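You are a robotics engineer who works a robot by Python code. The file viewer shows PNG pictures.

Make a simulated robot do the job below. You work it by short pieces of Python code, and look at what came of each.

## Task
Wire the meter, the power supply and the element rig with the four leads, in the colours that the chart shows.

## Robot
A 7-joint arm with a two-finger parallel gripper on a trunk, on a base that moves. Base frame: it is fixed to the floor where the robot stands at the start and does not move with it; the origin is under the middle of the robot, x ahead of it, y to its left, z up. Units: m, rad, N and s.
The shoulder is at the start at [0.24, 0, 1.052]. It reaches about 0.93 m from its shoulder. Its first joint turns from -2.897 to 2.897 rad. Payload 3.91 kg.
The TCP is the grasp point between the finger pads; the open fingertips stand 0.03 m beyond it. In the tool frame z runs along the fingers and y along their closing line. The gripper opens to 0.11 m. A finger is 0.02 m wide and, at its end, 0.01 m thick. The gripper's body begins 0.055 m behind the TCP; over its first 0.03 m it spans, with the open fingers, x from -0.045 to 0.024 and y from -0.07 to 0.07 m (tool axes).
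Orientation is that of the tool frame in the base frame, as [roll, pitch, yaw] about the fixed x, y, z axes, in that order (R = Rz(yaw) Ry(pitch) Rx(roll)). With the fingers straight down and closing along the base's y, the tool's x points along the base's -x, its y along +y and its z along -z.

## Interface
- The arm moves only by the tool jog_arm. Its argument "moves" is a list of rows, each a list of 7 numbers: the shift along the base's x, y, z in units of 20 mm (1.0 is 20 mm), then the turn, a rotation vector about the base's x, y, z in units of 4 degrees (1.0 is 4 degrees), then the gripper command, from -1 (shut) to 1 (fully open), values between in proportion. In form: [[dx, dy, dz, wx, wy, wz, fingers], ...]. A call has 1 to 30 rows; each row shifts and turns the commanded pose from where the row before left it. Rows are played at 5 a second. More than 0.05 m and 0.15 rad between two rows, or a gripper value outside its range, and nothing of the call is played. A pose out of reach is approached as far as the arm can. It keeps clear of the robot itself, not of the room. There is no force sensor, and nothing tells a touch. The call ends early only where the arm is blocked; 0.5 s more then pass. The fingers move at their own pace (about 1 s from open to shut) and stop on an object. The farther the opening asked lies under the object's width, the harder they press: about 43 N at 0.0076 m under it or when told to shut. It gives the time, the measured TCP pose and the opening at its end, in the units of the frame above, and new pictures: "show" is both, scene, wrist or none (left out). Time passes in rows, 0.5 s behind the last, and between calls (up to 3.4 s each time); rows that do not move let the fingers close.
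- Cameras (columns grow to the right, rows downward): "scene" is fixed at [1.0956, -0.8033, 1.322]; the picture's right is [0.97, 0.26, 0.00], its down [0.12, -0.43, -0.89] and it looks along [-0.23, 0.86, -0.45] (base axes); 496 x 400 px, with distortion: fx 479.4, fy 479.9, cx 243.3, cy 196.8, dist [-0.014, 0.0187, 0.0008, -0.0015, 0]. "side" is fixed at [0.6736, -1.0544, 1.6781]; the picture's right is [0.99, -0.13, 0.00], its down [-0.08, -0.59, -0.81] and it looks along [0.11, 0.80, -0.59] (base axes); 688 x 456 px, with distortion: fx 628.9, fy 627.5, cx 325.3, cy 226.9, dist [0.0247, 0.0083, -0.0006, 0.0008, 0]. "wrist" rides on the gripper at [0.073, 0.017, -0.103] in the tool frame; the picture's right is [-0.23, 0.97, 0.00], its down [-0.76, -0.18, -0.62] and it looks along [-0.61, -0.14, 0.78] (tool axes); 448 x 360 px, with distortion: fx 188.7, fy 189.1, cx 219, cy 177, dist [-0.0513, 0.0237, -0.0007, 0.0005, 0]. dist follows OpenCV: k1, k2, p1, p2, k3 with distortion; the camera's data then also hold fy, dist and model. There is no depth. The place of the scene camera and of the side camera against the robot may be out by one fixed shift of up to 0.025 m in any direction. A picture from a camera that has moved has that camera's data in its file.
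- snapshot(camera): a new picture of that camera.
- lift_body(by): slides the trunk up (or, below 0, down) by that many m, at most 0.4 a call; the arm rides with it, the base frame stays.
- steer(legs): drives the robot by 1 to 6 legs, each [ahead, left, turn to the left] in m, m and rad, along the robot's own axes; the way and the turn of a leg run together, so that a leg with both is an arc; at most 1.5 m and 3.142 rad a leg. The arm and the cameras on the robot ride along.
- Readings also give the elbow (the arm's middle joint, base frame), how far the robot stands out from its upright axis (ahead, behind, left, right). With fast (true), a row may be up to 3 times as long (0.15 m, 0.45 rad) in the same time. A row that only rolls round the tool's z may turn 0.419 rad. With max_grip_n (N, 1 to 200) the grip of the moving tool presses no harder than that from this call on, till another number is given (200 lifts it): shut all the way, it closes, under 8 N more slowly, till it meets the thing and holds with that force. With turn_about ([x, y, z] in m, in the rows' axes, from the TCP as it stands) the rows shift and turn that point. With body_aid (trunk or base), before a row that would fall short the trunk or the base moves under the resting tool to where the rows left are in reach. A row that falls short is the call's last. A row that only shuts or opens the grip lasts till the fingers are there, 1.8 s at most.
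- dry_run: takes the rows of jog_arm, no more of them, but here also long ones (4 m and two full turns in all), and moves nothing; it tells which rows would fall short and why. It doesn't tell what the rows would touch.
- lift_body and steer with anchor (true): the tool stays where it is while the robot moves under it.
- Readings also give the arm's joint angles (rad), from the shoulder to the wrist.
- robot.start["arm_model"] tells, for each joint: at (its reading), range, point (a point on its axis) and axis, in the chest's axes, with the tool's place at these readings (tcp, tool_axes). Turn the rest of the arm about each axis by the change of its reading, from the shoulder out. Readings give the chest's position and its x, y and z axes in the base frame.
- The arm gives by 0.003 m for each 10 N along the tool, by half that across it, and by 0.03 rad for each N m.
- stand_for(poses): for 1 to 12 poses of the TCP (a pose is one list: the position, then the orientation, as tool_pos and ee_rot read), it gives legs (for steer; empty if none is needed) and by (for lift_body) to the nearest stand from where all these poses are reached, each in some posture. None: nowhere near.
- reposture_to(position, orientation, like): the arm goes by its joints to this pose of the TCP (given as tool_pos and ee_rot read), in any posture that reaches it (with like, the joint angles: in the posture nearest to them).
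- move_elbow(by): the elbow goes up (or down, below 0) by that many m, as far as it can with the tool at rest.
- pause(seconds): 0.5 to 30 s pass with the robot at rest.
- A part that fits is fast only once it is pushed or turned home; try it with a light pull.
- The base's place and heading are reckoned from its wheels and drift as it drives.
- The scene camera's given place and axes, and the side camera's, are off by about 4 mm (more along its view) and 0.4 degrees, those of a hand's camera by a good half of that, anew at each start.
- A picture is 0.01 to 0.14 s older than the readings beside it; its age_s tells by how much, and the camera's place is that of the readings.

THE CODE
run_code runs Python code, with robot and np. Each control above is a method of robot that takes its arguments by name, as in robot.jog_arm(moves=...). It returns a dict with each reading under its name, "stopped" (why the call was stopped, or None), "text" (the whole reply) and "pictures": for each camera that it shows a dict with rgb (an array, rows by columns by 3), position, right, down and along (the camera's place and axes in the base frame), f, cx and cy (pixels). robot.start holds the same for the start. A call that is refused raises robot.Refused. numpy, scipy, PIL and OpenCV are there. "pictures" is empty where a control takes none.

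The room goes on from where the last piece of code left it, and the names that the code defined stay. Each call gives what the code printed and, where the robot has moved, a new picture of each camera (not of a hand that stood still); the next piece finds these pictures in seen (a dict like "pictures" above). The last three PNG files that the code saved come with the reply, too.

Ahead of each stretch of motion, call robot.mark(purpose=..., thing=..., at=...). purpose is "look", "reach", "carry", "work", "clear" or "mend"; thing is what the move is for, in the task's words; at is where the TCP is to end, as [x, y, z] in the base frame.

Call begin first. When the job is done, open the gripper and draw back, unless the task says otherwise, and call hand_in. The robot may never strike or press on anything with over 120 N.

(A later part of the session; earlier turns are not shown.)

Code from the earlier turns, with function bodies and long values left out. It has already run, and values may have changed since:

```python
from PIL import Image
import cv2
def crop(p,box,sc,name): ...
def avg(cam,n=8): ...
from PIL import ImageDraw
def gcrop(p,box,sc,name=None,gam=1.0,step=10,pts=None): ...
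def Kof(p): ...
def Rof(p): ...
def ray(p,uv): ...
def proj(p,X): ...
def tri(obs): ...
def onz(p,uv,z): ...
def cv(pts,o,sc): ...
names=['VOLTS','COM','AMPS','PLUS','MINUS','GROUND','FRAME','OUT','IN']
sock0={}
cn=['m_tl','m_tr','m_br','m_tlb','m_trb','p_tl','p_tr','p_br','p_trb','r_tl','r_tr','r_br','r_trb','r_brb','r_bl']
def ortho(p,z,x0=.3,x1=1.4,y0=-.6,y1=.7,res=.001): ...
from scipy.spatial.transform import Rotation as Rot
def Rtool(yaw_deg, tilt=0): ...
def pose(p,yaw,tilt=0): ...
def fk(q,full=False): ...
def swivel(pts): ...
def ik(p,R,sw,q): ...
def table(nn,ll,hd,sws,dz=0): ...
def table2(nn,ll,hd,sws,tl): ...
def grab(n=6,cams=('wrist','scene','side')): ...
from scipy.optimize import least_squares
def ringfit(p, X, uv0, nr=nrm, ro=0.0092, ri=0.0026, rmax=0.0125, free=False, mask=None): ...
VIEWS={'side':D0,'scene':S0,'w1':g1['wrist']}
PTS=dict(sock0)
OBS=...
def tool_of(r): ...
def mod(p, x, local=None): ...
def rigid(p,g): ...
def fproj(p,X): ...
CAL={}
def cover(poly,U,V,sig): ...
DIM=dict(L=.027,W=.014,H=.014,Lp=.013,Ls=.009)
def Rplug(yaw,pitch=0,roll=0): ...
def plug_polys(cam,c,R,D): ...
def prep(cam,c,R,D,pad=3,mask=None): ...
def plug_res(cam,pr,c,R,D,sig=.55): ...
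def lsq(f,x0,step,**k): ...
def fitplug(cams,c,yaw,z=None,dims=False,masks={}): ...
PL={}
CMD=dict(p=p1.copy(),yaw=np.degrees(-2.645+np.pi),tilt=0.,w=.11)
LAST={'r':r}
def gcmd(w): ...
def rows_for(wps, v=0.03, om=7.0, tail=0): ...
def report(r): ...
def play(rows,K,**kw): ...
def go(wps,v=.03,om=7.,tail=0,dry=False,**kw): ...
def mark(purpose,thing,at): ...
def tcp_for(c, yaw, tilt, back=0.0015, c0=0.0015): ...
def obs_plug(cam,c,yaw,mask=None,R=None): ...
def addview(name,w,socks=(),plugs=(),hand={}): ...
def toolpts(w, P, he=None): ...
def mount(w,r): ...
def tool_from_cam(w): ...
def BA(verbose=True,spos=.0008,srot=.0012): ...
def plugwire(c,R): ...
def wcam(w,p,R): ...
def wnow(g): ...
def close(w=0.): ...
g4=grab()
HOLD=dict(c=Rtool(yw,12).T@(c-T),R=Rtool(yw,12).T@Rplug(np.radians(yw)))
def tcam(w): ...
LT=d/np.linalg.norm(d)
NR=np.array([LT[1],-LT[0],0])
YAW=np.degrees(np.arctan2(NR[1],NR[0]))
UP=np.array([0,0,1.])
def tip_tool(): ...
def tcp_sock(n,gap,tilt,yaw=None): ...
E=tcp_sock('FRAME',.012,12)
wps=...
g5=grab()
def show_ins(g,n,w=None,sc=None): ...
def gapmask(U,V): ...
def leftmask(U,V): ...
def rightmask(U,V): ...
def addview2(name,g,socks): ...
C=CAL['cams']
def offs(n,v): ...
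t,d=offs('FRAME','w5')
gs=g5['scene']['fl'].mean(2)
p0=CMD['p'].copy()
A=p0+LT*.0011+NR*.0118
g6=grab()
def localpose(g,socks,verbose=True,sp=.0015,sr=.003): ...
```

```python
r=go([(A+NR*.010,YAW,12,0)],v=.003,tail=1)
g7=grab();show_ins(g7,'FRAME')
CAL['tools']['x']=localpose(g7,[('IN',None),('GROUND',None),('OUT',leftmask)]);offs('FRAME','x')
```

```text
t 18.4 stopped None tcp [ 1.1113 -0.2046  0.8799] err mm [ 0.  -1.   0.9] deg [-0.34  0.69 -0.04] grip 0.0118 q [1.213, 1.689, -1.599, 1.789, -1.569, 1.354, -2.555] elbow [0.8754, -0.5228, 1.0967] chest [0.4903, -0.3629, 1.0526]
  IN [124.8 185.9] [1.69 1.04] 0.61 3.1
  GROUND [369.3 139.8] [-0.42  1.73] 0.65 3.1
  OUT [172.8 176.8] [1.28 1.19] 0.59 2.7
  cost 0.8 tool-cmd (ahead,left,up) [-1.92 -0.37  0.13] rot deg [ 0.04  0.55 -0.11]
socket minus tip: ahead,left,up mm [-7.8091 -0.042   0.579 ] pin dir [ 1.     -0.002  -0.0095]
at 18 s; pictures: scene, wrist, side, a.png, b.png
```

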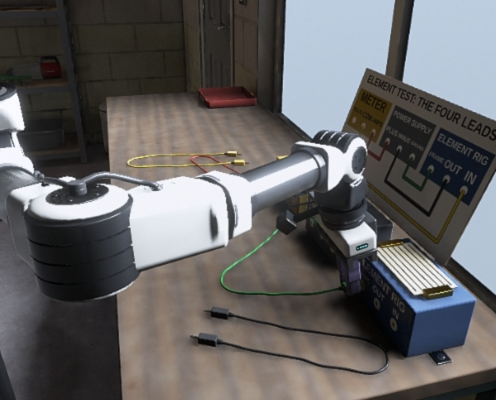

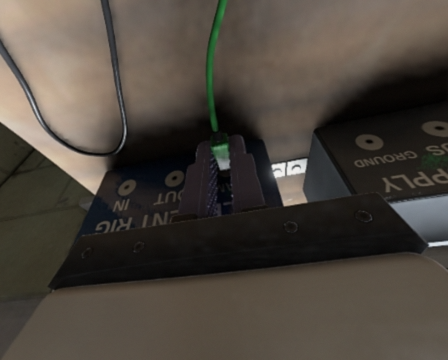

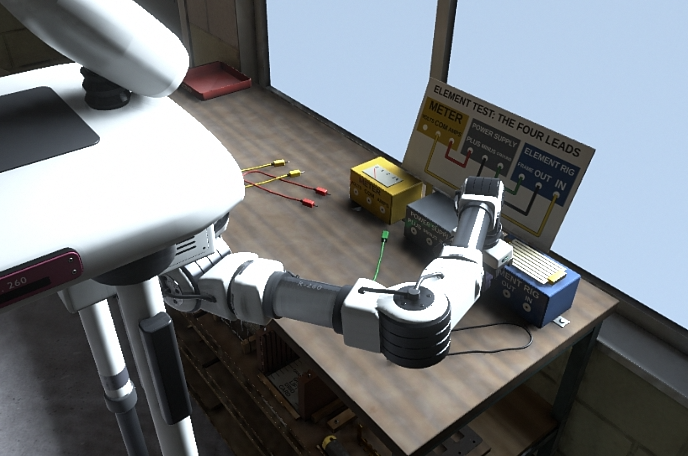

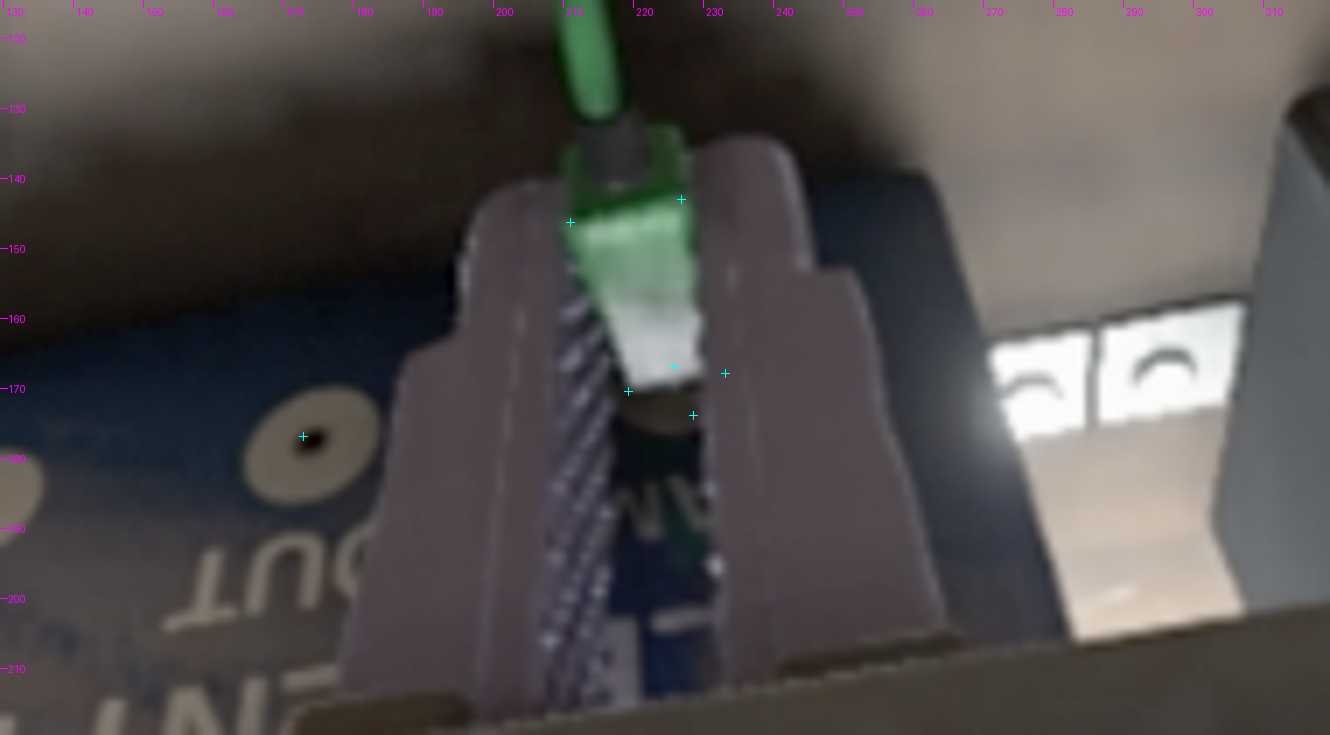

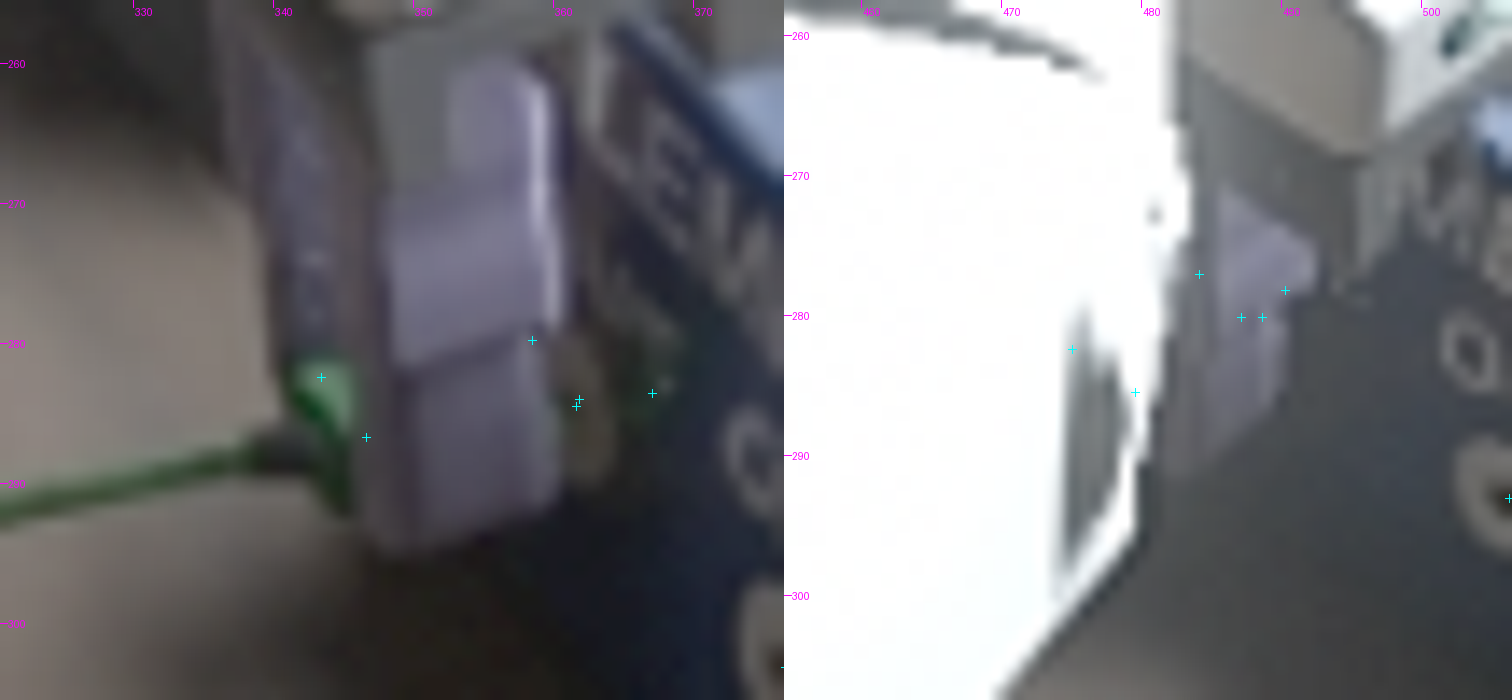

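```python
r=go([(A+NR*.0175,YAW,12,0)],v=.004,tail=1)
g8=grab();show_ins(g8,'FRAME')
CAL['tools']['x']=localpose(g8,[('IN',None),('GROUND',None),('OUT',leftmask)]);offs('FRAME','x')
def slip(ga,gb):
    # shift of the plug's rear face in the wrist picture, in pixels
    a=ga['wrist']['fl'];b=gb['wrist']['fl']
    def ch(i): return i.max(2)-i.min(2)+.3*i.mean(2)
    return [np.round(ch(i)[126:176,219:223].mean(1)).astype(int).tolist() for i in(a,b)]
for l in slip(g5,g8): print(l)
```

```text
t 19.5 stopped None tcp [ 1.1163 -0.2016  0.879 ] err mm [-1.6 -1.6  0. ] deg [-0.48  0.81 -0.22] grip 0.0118 q [1.196, 1.688, -1.6, 1.766, -1.567, 1.356, -2.562] elbow [0.8774, -0.5189, 1.0946] chest [0.4907, -0.3633, 1.0525]
  IN [120.1 181.1] [ 6.42 -2.25] 1.83 11.4
  GROUND [373.3 132.1] [ 2.63 -0.17] 1.17 12.4
  OUT [169.3 171.4] [-1.54 -0.03] 1.29 11.3
  cost 58.8 tool-cmd (ahead,left,up) [-2.34 -3.16  2.81] rot deg [-0.53  0.65 -0.3 ]
socket minus tip: ahead,left,up mm [-14.8463   3.1301  -2.0483] pin dir [ 0.9999 -0.0054 -0.0113]
[20, 19, 18, 16, 13, 12, 10, 9, 8, 7, 7, 6, 7, 9, 12, 16, 20, 29, 47, 70, 90, 99, 99, 100, 100, 102, 104, 105, 106, 107, 106, 107, 106, 104, 101, 98, 94, 92, 90, 89, 90, 90, 91, 83, 49, 18, 8, 7, 8, 10]
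[4, 4, 5, 5, 5, 5, 6, 7, 8, 7, 6, 5, 6, 7, 10, 15, 18, 25, 37, 52, 66, 70, 66, 60, 55, 50, 46, 43, 39, 34, 32, 30, 30, 34, 35, 38, 40, 41, 42, 41, 37, 32, 28, 21, 10, 4, 3, 2, 2, 2]
at 20 s; pictures: scene, wrist, side, a.png, b.png
```

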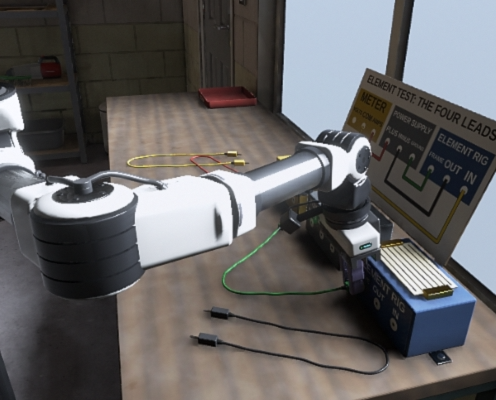

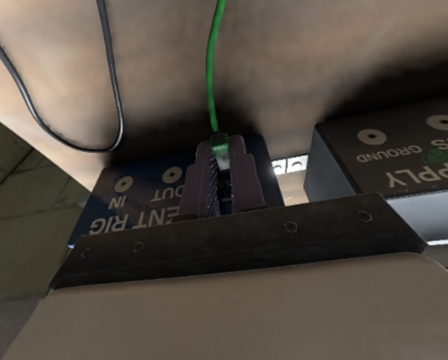

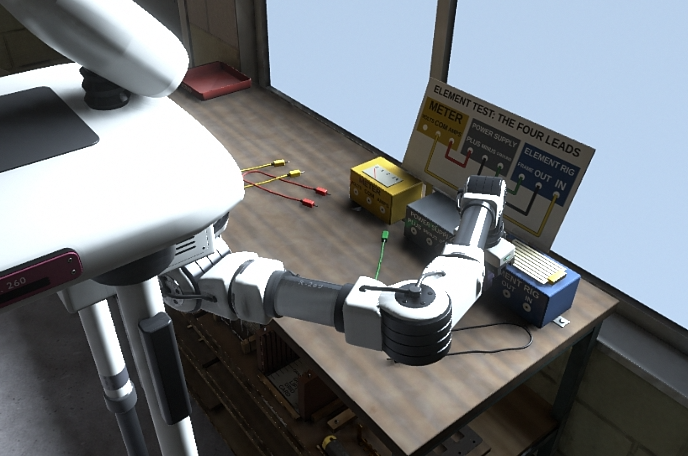

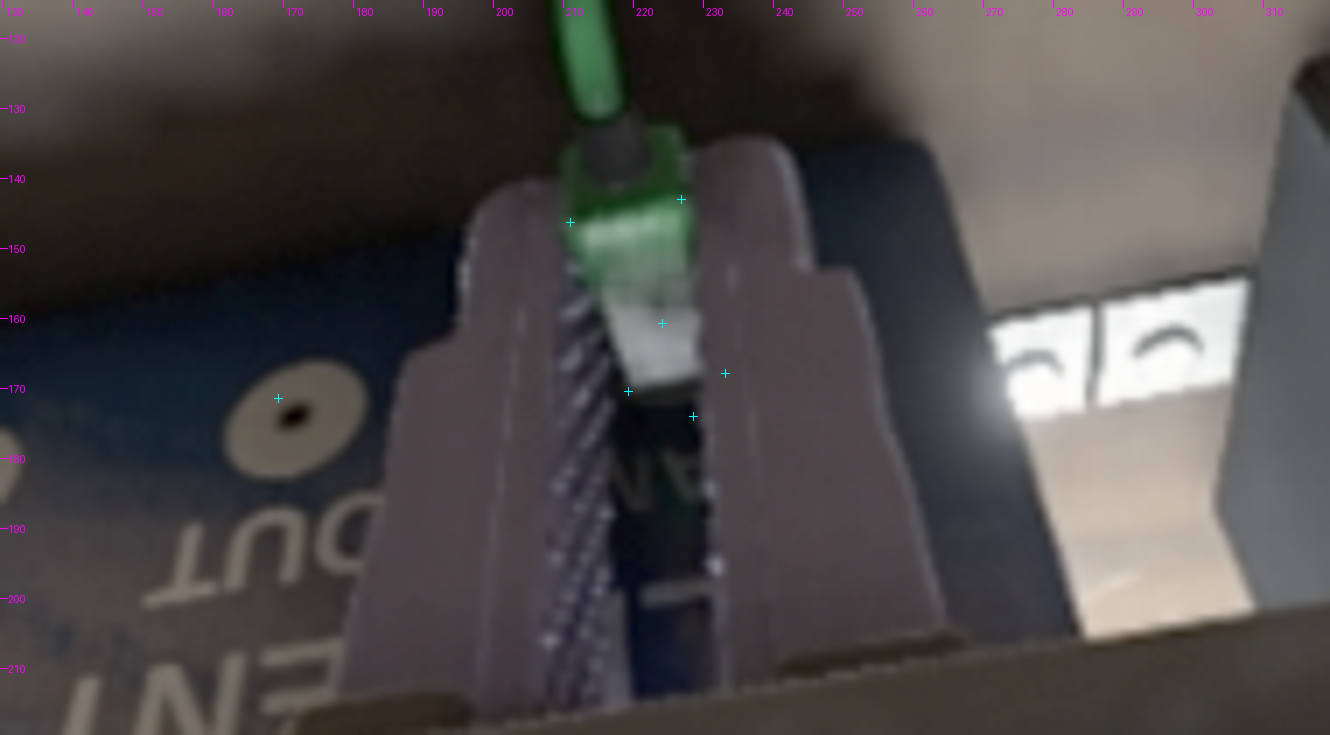

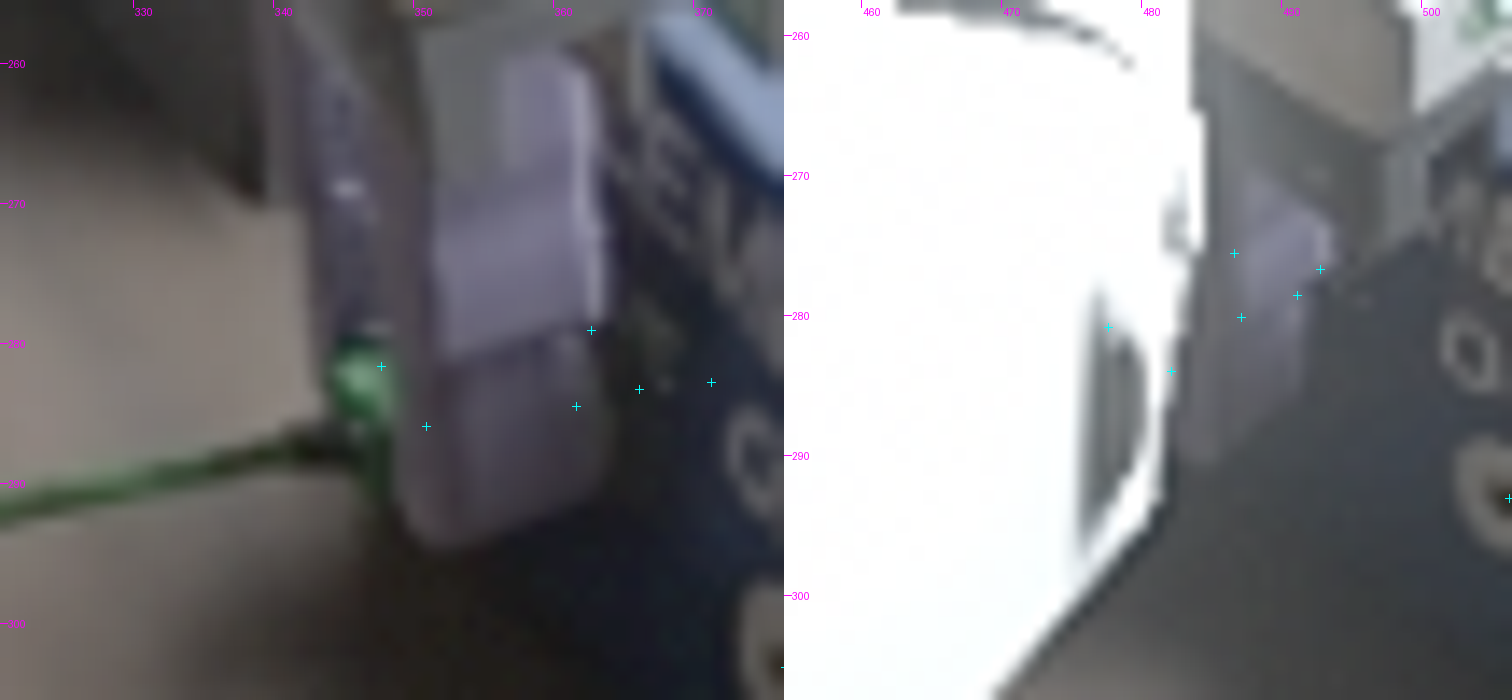

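```python
def coarse(cam,X,uv,mask=None,R=6):
    c=fproj(cam,X)[0];A=np.c_[fproj(cam,X+LT*.001)[0]-c,fproj(cam,X+UP*.001)[0]-c]/.001
    t=np.linspace(0,2*np.pi,24,endpoint=False);e=np.c_[np.cos(t),np.sin(t)]@A.T
    from scipy.ndimage import map_coordinates
    g=cam['fl'].mean(2);best=(-1e9,uv)
    for du in np.arange(-R,R+.1,.5):
        for dv in np.arange(-R,R+.1,.5):
            q=uv+[du,dv];a=q+e*.0075;b=q+e*.0107;m=np.ones(24,bool) if mask is None else mask(*a.T)&mask(*b.T)
            if m.sum()<6: continue
            d=map_coordinates(g,a[m].T[::-1],order=1)-map_coordinates(g,b[m].T[::-1],order=1);s=np.mean(np.sort(d)[:max(4,int(.8*m.sum()))])
            if s>best[0]: best=(s,q)
    return best[1]
def localpose(g,socks,verbose=True,sp=.002,sr=.004):
    w=wnow(g);cam=mod(w,CAL['he']);U=[];X=[];S=[]
    for n,m in socks:
        uv=fproj(cam,PTS[n])[0];f=ringfit(cam,PTS[n],coarse(cam,PTS[n],uv,m),nr=NR,ro=.0090,ri=.0025,rmax=.0115,mask=m)
        if verbose: print(' ',n,uv.round(1),(f[0][:2]-uv).round(2),round(f[0][2],2),round(f[1],1))
        U.append(f[0][:2]);X.append(PTS[n]);S.append(.15 if m is None else .3)
    U=np.array(U);X=np.array(X);S=np.array(S)[:,None]
    s=least_squares(lambda x:np.r_[((fproj(mod(mod(w,x),CAL['he']),X)-U)/S).ravel(),x[:3]/sp,x[3:]/sr],np.zeros(6),x_scale=.001,loss='soft_l1',f_scale=2)
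    p,R=tool_from_cam(mod(w,s.x));B=np.c_[NR,LT,UP]
    print('  cost',round(s.cost,1),'tool-cmd (ahead,left,up)',((p-CMD['p'])@B*1e3).round(2),'rot deg',np.degrees(Rot.from_matrix(R@Rtool(CMD['yaw'],CMD['tilt']).T).as_rotvec()@B).round(2))
    CAL['tools']['x']=(p,R);return p,R
localpose(g8,[('IN',None),('GROUND',None),('OUT',leftmask),('MINUS',None)]);offs('FRAME','x')
```

```text
IN [120.1 181.1] [3.18 2.62] 0.55 3.8
  GROUND [373.3 132.1] [-1.76  4.11] 0.66 3.2
  OUT [169.3 171.4] [2.32 3.01] 0.59 2.7
  MINUS [448.8 117.3] [-2.52  4.56] 0.5 14.4
  cost 5.3 tool-cmd (ahead,left,up) [-4.07  0.43  0.11] rot deg [-0.32  0.73 -0.5 ]
socket minus tip: ahead,left,up mm [-13.0744  -0.4537   0.6973] pin dir [ 0.9999 -0.0088 -0.0127]
at 20 s; pictures: none, as the robot has not moved
```

```python
r=go([(A+NR*.0122,YAW,12,0)],v=.004,tail=1)
g9=grab()
localpose(g9,[('IN',None),('GROUND',None),('OUT',leftmask)]);offs('FRAME','x')
gcrop(g9['side'],(350,205,420,290),10,'a.png',gam=.7)
gcrop(g9['wrist'],(130,115,320,220),7,'b.png',gam=.65)
```

```text
t 20.2 stopped None tcp [ 1.116  -0.2017  0.8787] err mm [ 2.8  0.9 -0.3] deg [-0.12  0.16 -0.28] grip 0.0118 q [1.206, 1.689, -1.599, 1.78, -1.574, 1.346, -2.555] elbow [0.8779, -0.5236, 1.0908] chest [0.4915, -0.3619, 1.0522]
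  IN [123.5 184.3] [-0.27 -0.55] 0.54 3.8
  GROUND [370.6 137.2] [ 1.03 -0.94] 0.67 3.8
  OUT [171.8 175. ] [-0.17 -0.53] 0.59 3.1
  cost 0.2 tool-cmd (ahead,left,up) [ 0.89 -0.26 -0.12] rot deg [-0.02  0.1  -0.19]
socket minus tip: ahead,left,up mm [-13.0337  -0.0817   0.5569] pin dir [ 1.     -0.0034 -0.0017]
at 20 s; pictures: scene, wrist, side, a.png, b.png
```

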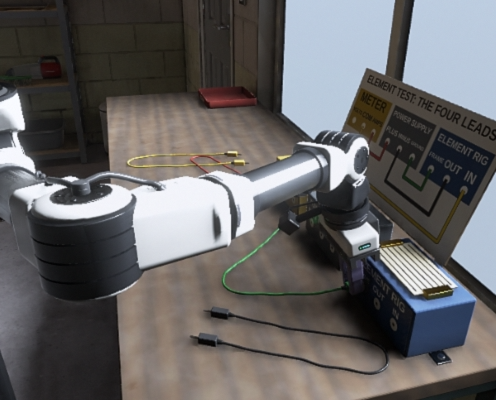

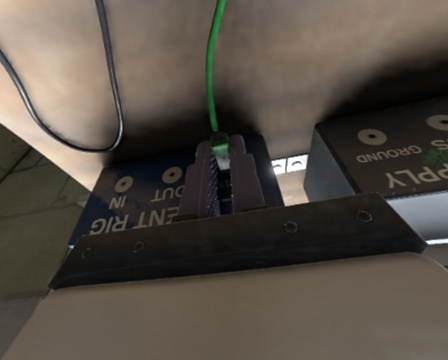

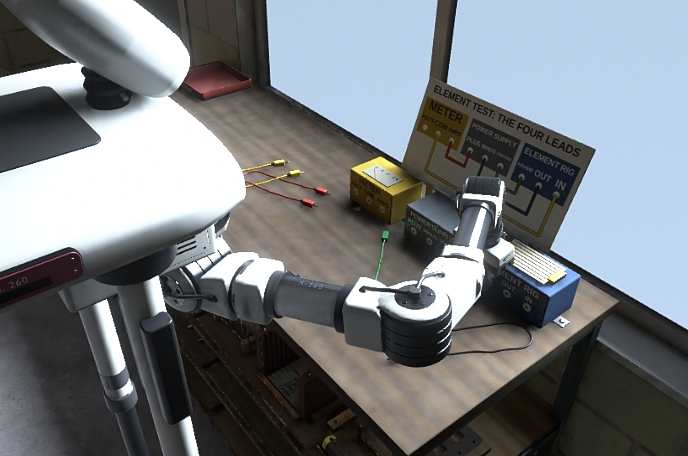

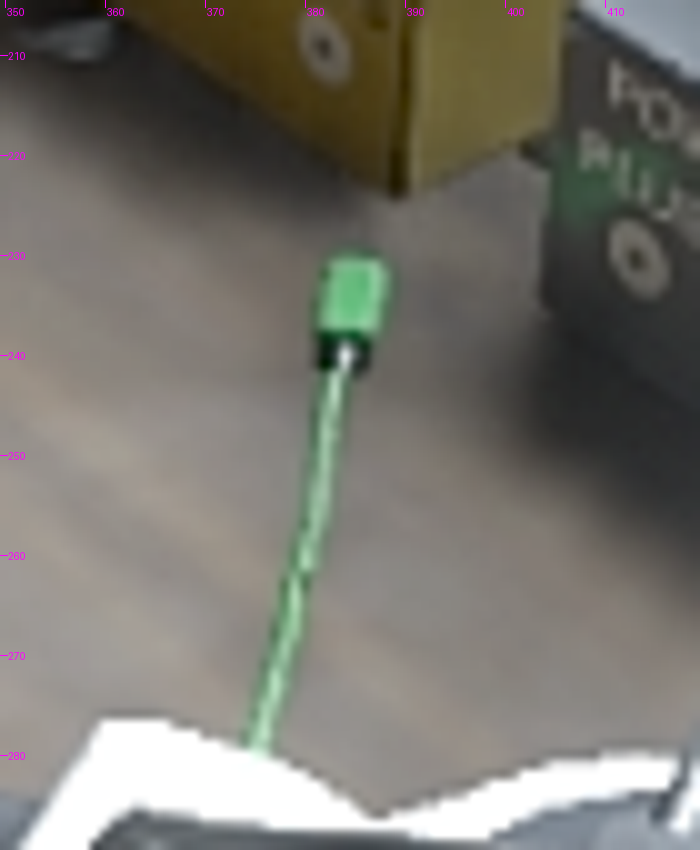

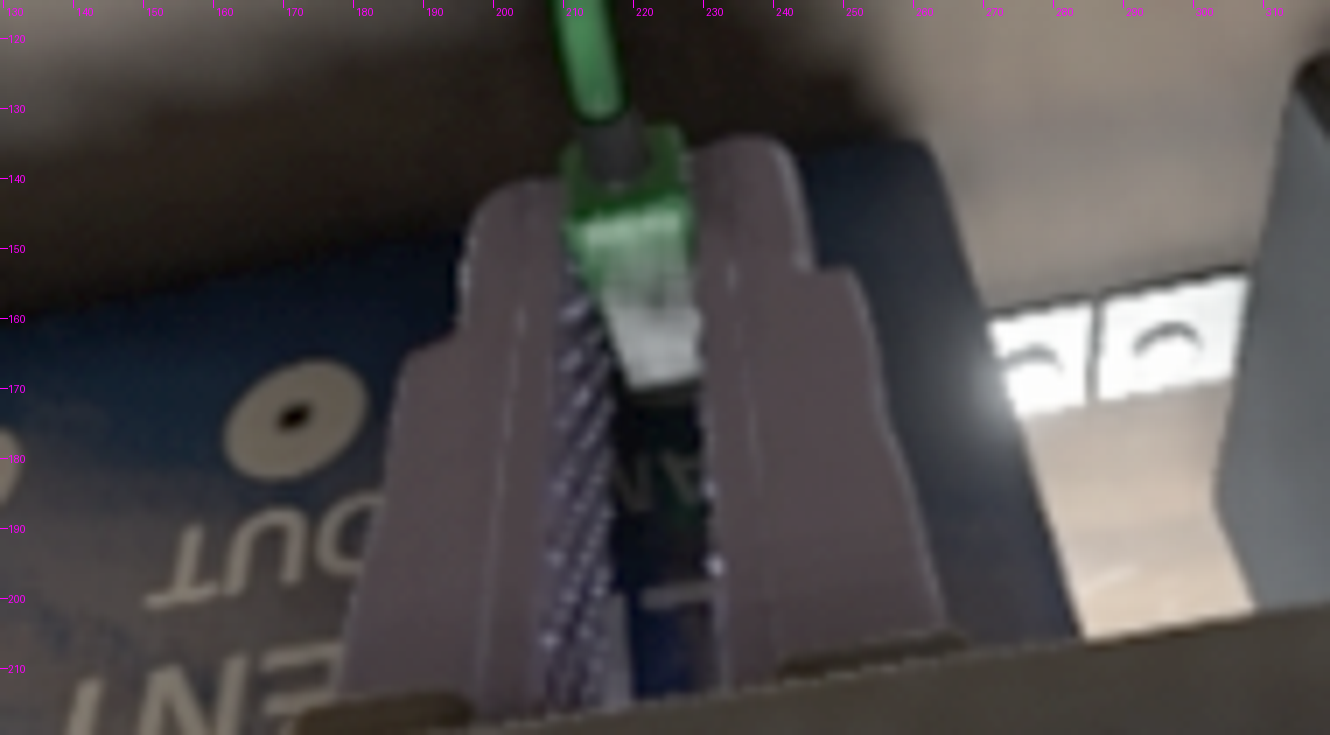

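```python
def fcam(n,g):
    q=dict(CAL['cams'][n]);q['fl']=g[n]['fl'];q['rgb']=g[n]['rgb'];return q
ZP=.8268
sd9=fcam('side',g9);a=onz(sd9,(384.3,235),ZP);b=onz(sd9,(382.3,250),ZP-.002);print(a,np.degrees(np.arctan2(*(a-b)[1::-1])))
c,yw,_,e=fitplug([sd9],a,np.radians(68),z=ZP);print(c,np.degrees(yw),e,c@NR,c@LT)
PL['G1']=(c,yw)
# height of the hand's rail over the fingertips, from the earlier scene picture
p,R=CAL['tools']['w1'];sc=CAL['cams']['scene']
for nm,uv,y in [('rail L',(198,232),-.065),('rail R',(540,226),-.065),('holder',(475,340),-.07),('box',(622,158),-.02),('tip',(478,878),-.0645)]:
    d=R.T@ray(sc,cv(uv,(165,0),9));o=R.T@(sc['position']-p);print(nm,o+d*(y-o[1])/d[1])
print([ (k,(PTS[k]@NR).round(4),(PTS[k]@LT).round(4),PTS[k][2].round(4)) for k in cn])
BOX=[(PTS['m_tl']@LT,PTS['m_tr']@LT),(PTS['p_tl']@LT,PTS['p_tr']@LT),(PTS['r_tl']@LT,PTS['r_tr']@LT)]
def clearance(T,yaw,tilt,w):
    R=Rtool(yaw,tilt);g=np.mgrid[-.024:.0241:.004,-.07:.0701:.005].reshape(2,-1).T
    body=np.c_[g,np.full(len(g),-.055)]
    f=np.array([[x,s*(w/2+t),z] for x in(-.01,0,.01) for s in(-1,1) for z,t in[(.03,0),(.03,.01),(.005,.011),(.005,.016),(-.02,.017),(-.04,.02),(-.055,.02)]])
    out=[]
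    for P in(body,f):
        X=T+P@R.T;n=X@NR;l=X@LT;best=1
        for l1,l0 in BOX:
            d=np.c_[np.maximum(.9022-n,n-.998),np.maximum(l0-l,l-l1),X[:,2]-.903];best=min(best,np.where((d<0).all(1),d.max(1),np.linalg.norm(np.maximum(d,0),axis=1)).min())
        out.append(round(best*1e3,1))
    return out
for tl in(8,12,16): print(tl,clearance(tcp_for(c,np.degrees(yw),tl,.002),np.degrees(yw),tl,.03))
```

```text
[0.9739 0.0176 0.8268] 72.16946455063004
[0.9736 0.0129 0.8268] 69.62442873777891 0.794218647564254 0.8609330506327336 -0.4548433488959925
rail L [ 0.0237 -0.065  -0.0576]
rail R [-0.0214 -0.065  -0.057 ]
holder [-0.0113 -0.07   -0.0437]
box [-0.0437 -0.02   -0.0602]
tip [-0.0112 -0.0645  0.0292]
[('m_tl', np.float64(0.904), np.float64(-0.2771), np.float64(0.9037)), ('m_tr', np.float64(0.9054), np.float64(-0.4238), np.float64(0.9021)), ('m_br', np.float64(0.9044), np.float64(-0.4237), np.float64(0.822)), ('m_tlb', np.float64(0.9995), np.float64(-0.2778), np.float64(0.9058)), ('m_trb', np.float64(0.9994), np.float64(-0.424), np.float64(0.9024)), ('p_tl', np.float64(0.9043), np.float64(-0.4724), np.float64(0.904)), ('p_tr', np.float64(0.9049), np.float64(-0.6288), np.float64(0.9019)), ('p_br', np.float64(0.906), np.float64(-0.6279), np.float64(0.8225)), ('p_trb', np.float64(0.9993), np.float64(-0.6276), np.float64(0.9025)), ('r_tl', np.float64(0.9083), np.float64(-0.6719), np.float64(0.9008)), ('r_tr', np.float64(0.9047), np.float64(-0.8434), np.float64(0.9027)), ('r_br', np.float64(0.9064), np.float64(-0.8424), np.float64(0.8221)), ('r_trb', np.float64(1.0002), np.float64(-0.8432), np.float64(0.9035)), ('r_brb', np.float64(0.9996), np.float64(-0.8428), np.float64(0.8227)), ('r_bl', np.float64(0.905), np.float64(-0.6761), np.float64(0.8199))]
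8 [np.float64(5.9), np.float64(17.3)]
12 [np.float64(7.1), np.float64(18.6)]
16 [np.float64(8.6), np.float64(19.2)]
at 20 s; pictures: none, as the robot has not moved
```

```python
def release(thing,wps,target,nxt,v=.03,om=7.,lift=.03,w=.032):
    R=Rtool(CMD['yaw'],CMD['tilt']);up=CMD['p']-R[:,2]*lift
    mark('clear',thing,up)
    rows0=[[0.]*6+[gcmd(w)]];CMD['w']=w
    rows,K=rows_for([(up,CMD['yaw'],CMD['tilt'],w)]+wps,v,om,tail=1)
    d=robot.dry_run(moves=rows[:30])['text'];print(len(rows),d)
    if 'every row' not in d: raise RuntimeError('not in reach')
    n=2 if len(rows)>6 else 1
    r=robot.jog_arm(moves=rows0+rows[:n]);LAST['r']=r
    mark('reach',nxt,target)
    return play(rows[n:],K)
yw=np.degrees(PL['G1'][1]);c=PL['G1'][0];T=tcp_for(c,yw,12,.002,.0016);H=T-Rtool(yw,12)[:,2]*.03
p0=CMD['p'].copy();mid=(p0+H)/2+UP*.035-NR*.02
# one flowing move: the mark changes with the call, so keep the lift in the first call only
def release(thing,wps,target,nxt,v=.03,om=7.,lift=.03,w=.032,wn=None):
    R=Rtool(CMD['yaw'],CMD['tilt']);up=CMD['p']-R[:,2]*lift;w0=CMD['w'];CMD['w']=w
    rows,K=rows_for([(up,CMD['yaw'],CMD['tilt'],w)]+wps,v,om,tail=1)
    d=robot.dry_run(moves=rows[:30])['text'];print(len(rows),d)
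    if 'every row' not in d: CMD['w']=w0;raise RuntimeError('not in reach')
    mark('clear',thing,CMD['p'])
    r=robot.jog_arm(moves=[[0.]*6+[gcmd(w)]]);LAST['r']=r;print('opened',r['grip_width'],r['time'])
    mark('reach',nxt,target)
    return play(rows,K)
r=release('green lead',[(mid,45,12,.032),(H,yw,12,.032)],T,'green lead')
g10=grab()
def look_plug(g,k,extra=(),box=(120,60,400,220)):
    w=mod(wnow(g),CAL['he']);c,yw,_,e=fitplug([w]+list(extra),PL[k][0],PL[k][1],z=ZP);print(k,c,np.degrees(yw).round(1),'moved mm',((c-PL[k][0])*1e3).round(1),round(e,2));PL[k]=(c,yw)
    gcrop(g['wrist'],box,5,'a.png',gam=.8,pts=fproj(w,np.vstack([plugwire(c,Rplug(yw)),[PTS[n] for n in names]])));return w
look_plug(g10,'G1')
gcrop(g10['scene'],(300,230,400,320),10,'b.png',gam=.6)
```

```text
13 every row is in reach
opened 0.0318 21.0
t 23.8 stopped None tcp [0.9689 0.0004 0.8831] err mm [ 0.2  0.6 -0.1] deg [-0.28  0.32 -0.05] grip 0.0318 q [0.834, 1.691, -1.566, 1.937, -1.534, 1.342, -2.749] elbow [0.9261, -0.4025, 1.094] chest [0.4918, -0.3615, 1.0491]
G1 [0.9758 0.0134 0.8268] 69.6 moved mm [2.2 0.5 0. ] 1.01
at 24 s; pictures: scene, wrist, side, a.png, b.png
```

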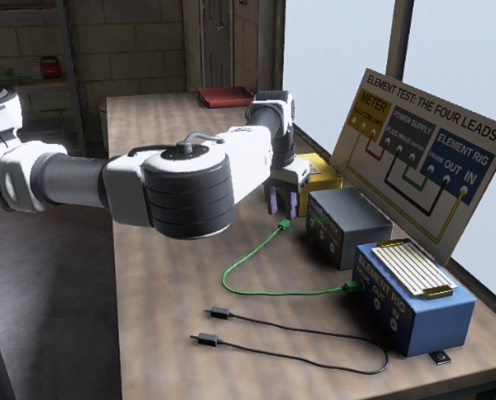

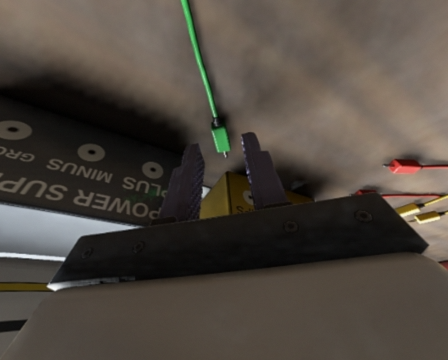

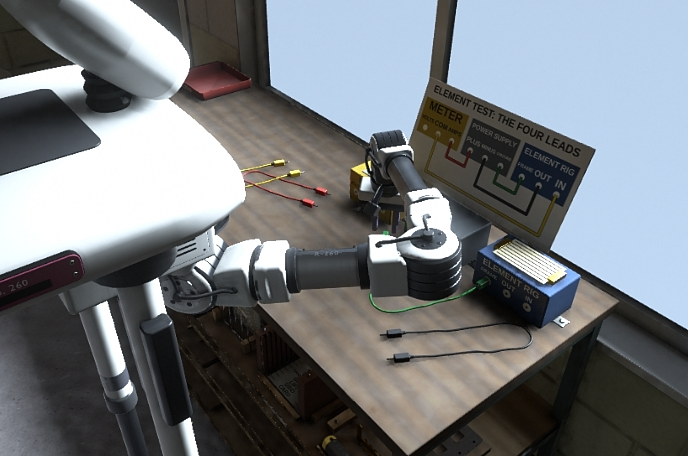

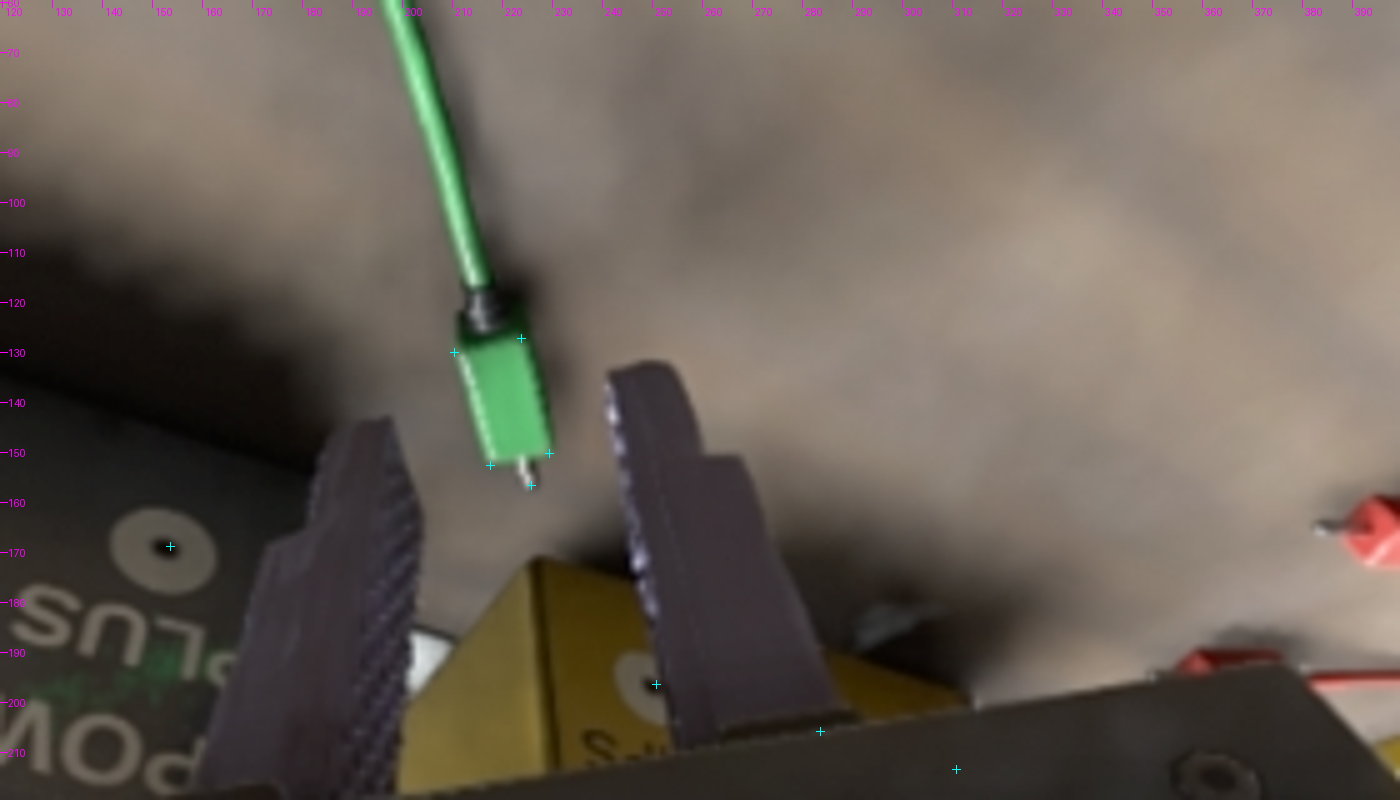

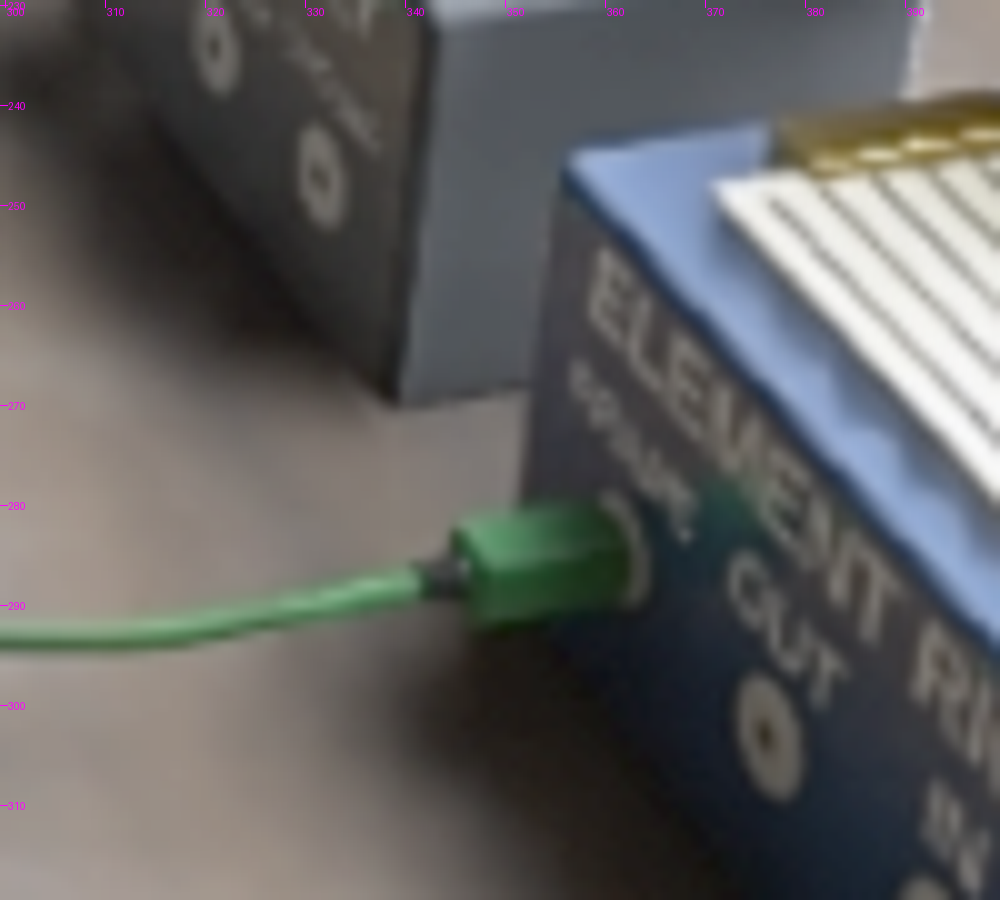

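```python
def grasp(k,tilt=12,back=.002,c0=.0016,w=.027):
    c,yw=PL[k];yw=np.degrees(yw);yw+=360*round((CMD['yaw']-yw)/360);T=tcp_for(c,yw,tilt,back,c0);print('clear',clearance(T,yw,tilt,w))
    rows,K=rows_for([(T,yw,tilt,w)],v=.012);rows+=[[0.]*6+[-1.]];K[5]=0
    r=play(rows,K);HOLD.update(c=Rtool(yw,tilt).T@(c-T),R=Rtool(yw,tilt).T@Rplug(np.radians(yw)));return r
def inhand(g,name='c.png'):
    cam=tcam(g['wrist']);m=lambda U,V:(U>210+(V-146).clip(0)*.3)&(U<227+(V-140)*.05)&(V>126)
    c0=HOLD['c'];R=HOLD['R'];pr=prep(cam,c0,R,DIM,mask=m)
    x,s=lsq(lambda x:plug_res(cam,pr,c0+R[:,0]*x[0],R,DIM),[0],[2e-4]);print('in hand: plug further forward by mm',(x*1e3).round(2))
    gcrop(g['wrist'],(190,115,260,190),8,name,gam=.8,pts=fproj(cam,plugwire(c0,R)));return x[0]
inhand(g4);inhand(g5)
r=grasp('G1')
g11=grab();inhand(g11,'a.png')
def ortho2(cam,z=.823,n0=.5,n1=.98,l0=-.95,l1=.1,res=.0008):
    ns=np.arange(n1,n0,-res);ls=np.arange(l1,l0,-res);N,L=np.meshgrid(ns,ls,indexing='ij')
    X=N.reshape(-1,1)*NR+L.reshape(-1,1)*LT+[0,0,z];uv=fproj(cam,X).reshape(*N.shape,2).astype(np.float32)
    a=cv2.remap(cam['rgb'],uv[...,0],uv[...,1],cv2.INTER_CUBIC);im=Image.fromarray((255*(a/255.)**.75).astype(np.uint8));d=ImageDraw.Draw(im)
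    for n in np.arange(np.ceil(n0*10)/10,n1,.1): y=(n1-n)/res;d.line([0,y,im.width,y],fill=(255,0,255));d.text((2,y+1),'n%.1f'%n,fill=(255,255,0))
    for l in np.arange(np.ceil(l0*10)/10,l1,.1): x=(l1-l)/res;d.line([x,0,x,im.height],fill=(255,0,255));d.text((x+2,2),'l%.1f'%l,fill=(255,255,0))
    return im
ortho2(fcam('scene',g10)).save('b.png')
```

```text
in hand: plug further forward by mm [0.]
in hand: plug further forward by mm [0.77]
clear [np.float64(6.5), np.float64(17.5)]
t 25.6 stopped None tcp [0.9746 0.0065 0.8534] err mm [ 1.5  0.4 -0.4] deg [-0.2  -0.14 -0.  ] grip 0.0121 q [0.815, 1.656, -1.621, 1.916, -1.592, 1.304, -2.747] elbow [0.929, -0.3929, 1.0795] chest [0.4918, -0.3616, 1.0491]
in hand: plug further forward by mm [-0.19]
at 26 s; pictures: scene, wrist, side, c.png, a.png, b.png
```

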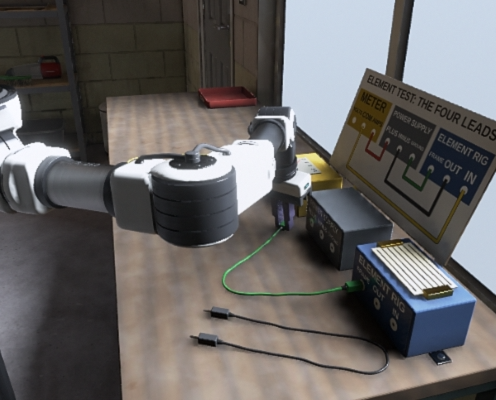

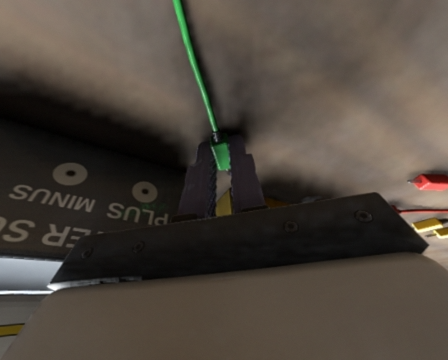

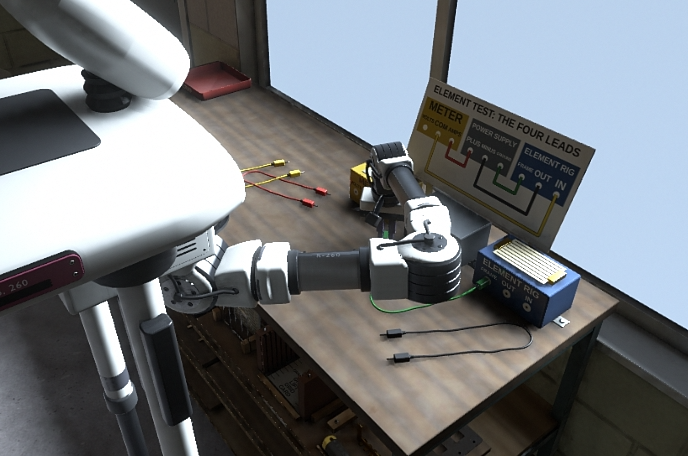

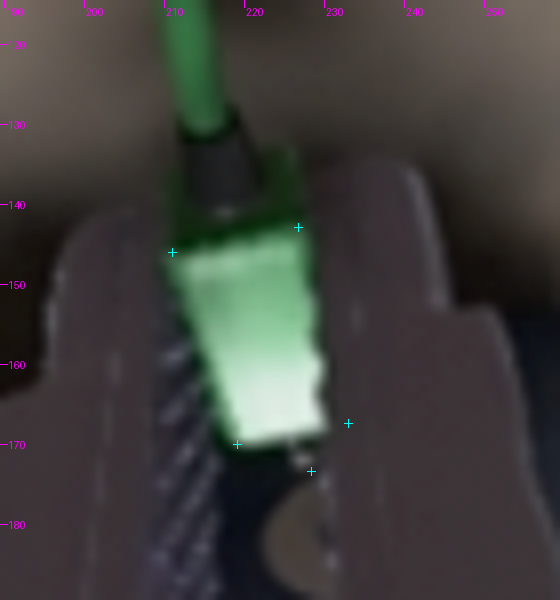

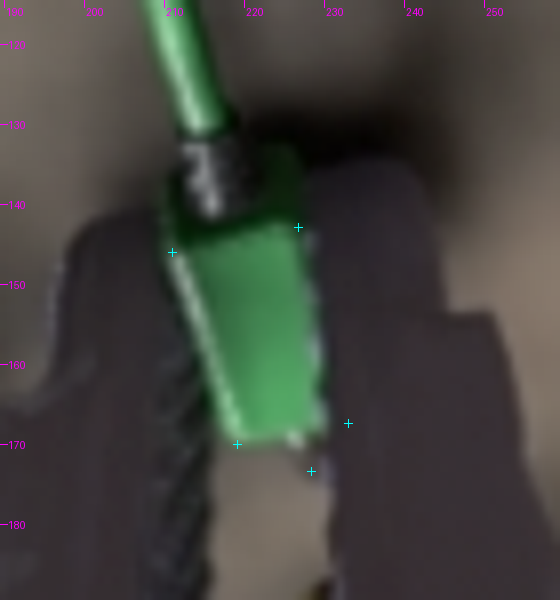

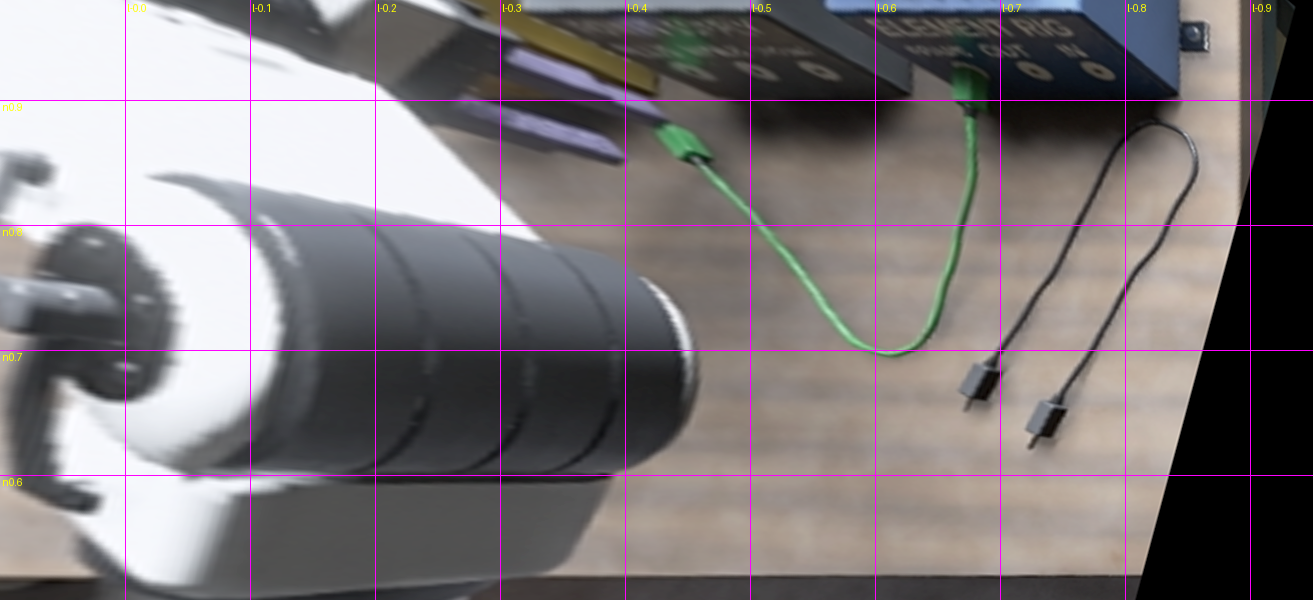

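```python
HOLD['c']=HOLD['c']-HOLD['R'][:,0]*.0006
E=tcp_sock('GROUND',.008,12);p0=CMD['p'].copy()
wps=[(p0+UP*.022-NR*.006-LT*.012,CMD['yaw']-12,12,0),((p0+E)/2-NR*.018+UP*.017,30,12,0),(E-NR*.012+LT*.014+UP*.002,YAW-1,12,0),(E,YAW,12,0)]
go(wps,dry=True)
mark('carry','green lead',tcp_sock('GROUND',-.013,12))
r=go(wps,v=.025,tail=1)
g12=grab()
localpose(g12,[('MINUS',rightmask),('PLUS',None),('GROUND',gapmask),('OUT',None),('IN',None)]);offs('GROUND','x')
def show_ins(g,n):
    p,R=CAL['tools']['x'];w=mod(wcam(g['wrist'],p,R),CAL['he']);C=CAL['cams']
    pw=plugwire(p+R@HOLD['c'],R@HOLD['R']);S=np.array([PTS[k] for k in names])
    a=gcrop(g['wrist'],(160,120,300,205),6,gam=.65,pts=fproj(w,np.vstack([pw,S])))
    u,v=fproj(C['scene'],PTS[n])[0].astype(int)
    b=gcrop(g['scene'],(u-30,v-20,u+12,v+16),14,gam=.55,pts=fproj(C['scene'],np.vstack([pw,S])))
    im=Image.new('RGB',(a.width+b.width,a.height));im.paste(a,(0,0));im.paste(b,(a.width,0));im.save('b.png')
show_ins(g12,'GROUND')
```

```text
11 every row is in reach
t 28.2 stopped None tcp [ 1.0435 -0.1105  0.8777] err mm [ 1.9  2.2 -1.8] deg [-0.25  0.15 -0.02] grip 0.012 q [1.059, 1.71, -1.602, 1.937, -1.613, 1.363, -2.251] elbow [0.9033, -0.473, 1.1023] chest [0.4903, -0.363, 1.0538]
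  MINUS [283.3 169.3] [-0.52  0.01] 0.63 3.5
  PLUS [339.9 159.3] [ 0.19 -0.04] 0.62 3.7
  GROUND [230.  178.7] [-1.23  0.06] 0.6 1.9
  OUT [ 80.5 204.9] [-2.37  0.01] 0.59 2.9
  IN [ 43.9 211.3] [-2.59 -0.02] 0.77 4.9
  cost 0.8 tool-cmd (ahead,left,up) [ 1.69  0.87 -1.18] rot deg [-0.2   0.17  0.  ]
socket minus tip: ahead,left,up mm [ 6.3873 -0.7744  1.2763] pin dir [ 1.     0.    -0.003]
at 28 s; pictures: scene, wrist, side, b.png
```

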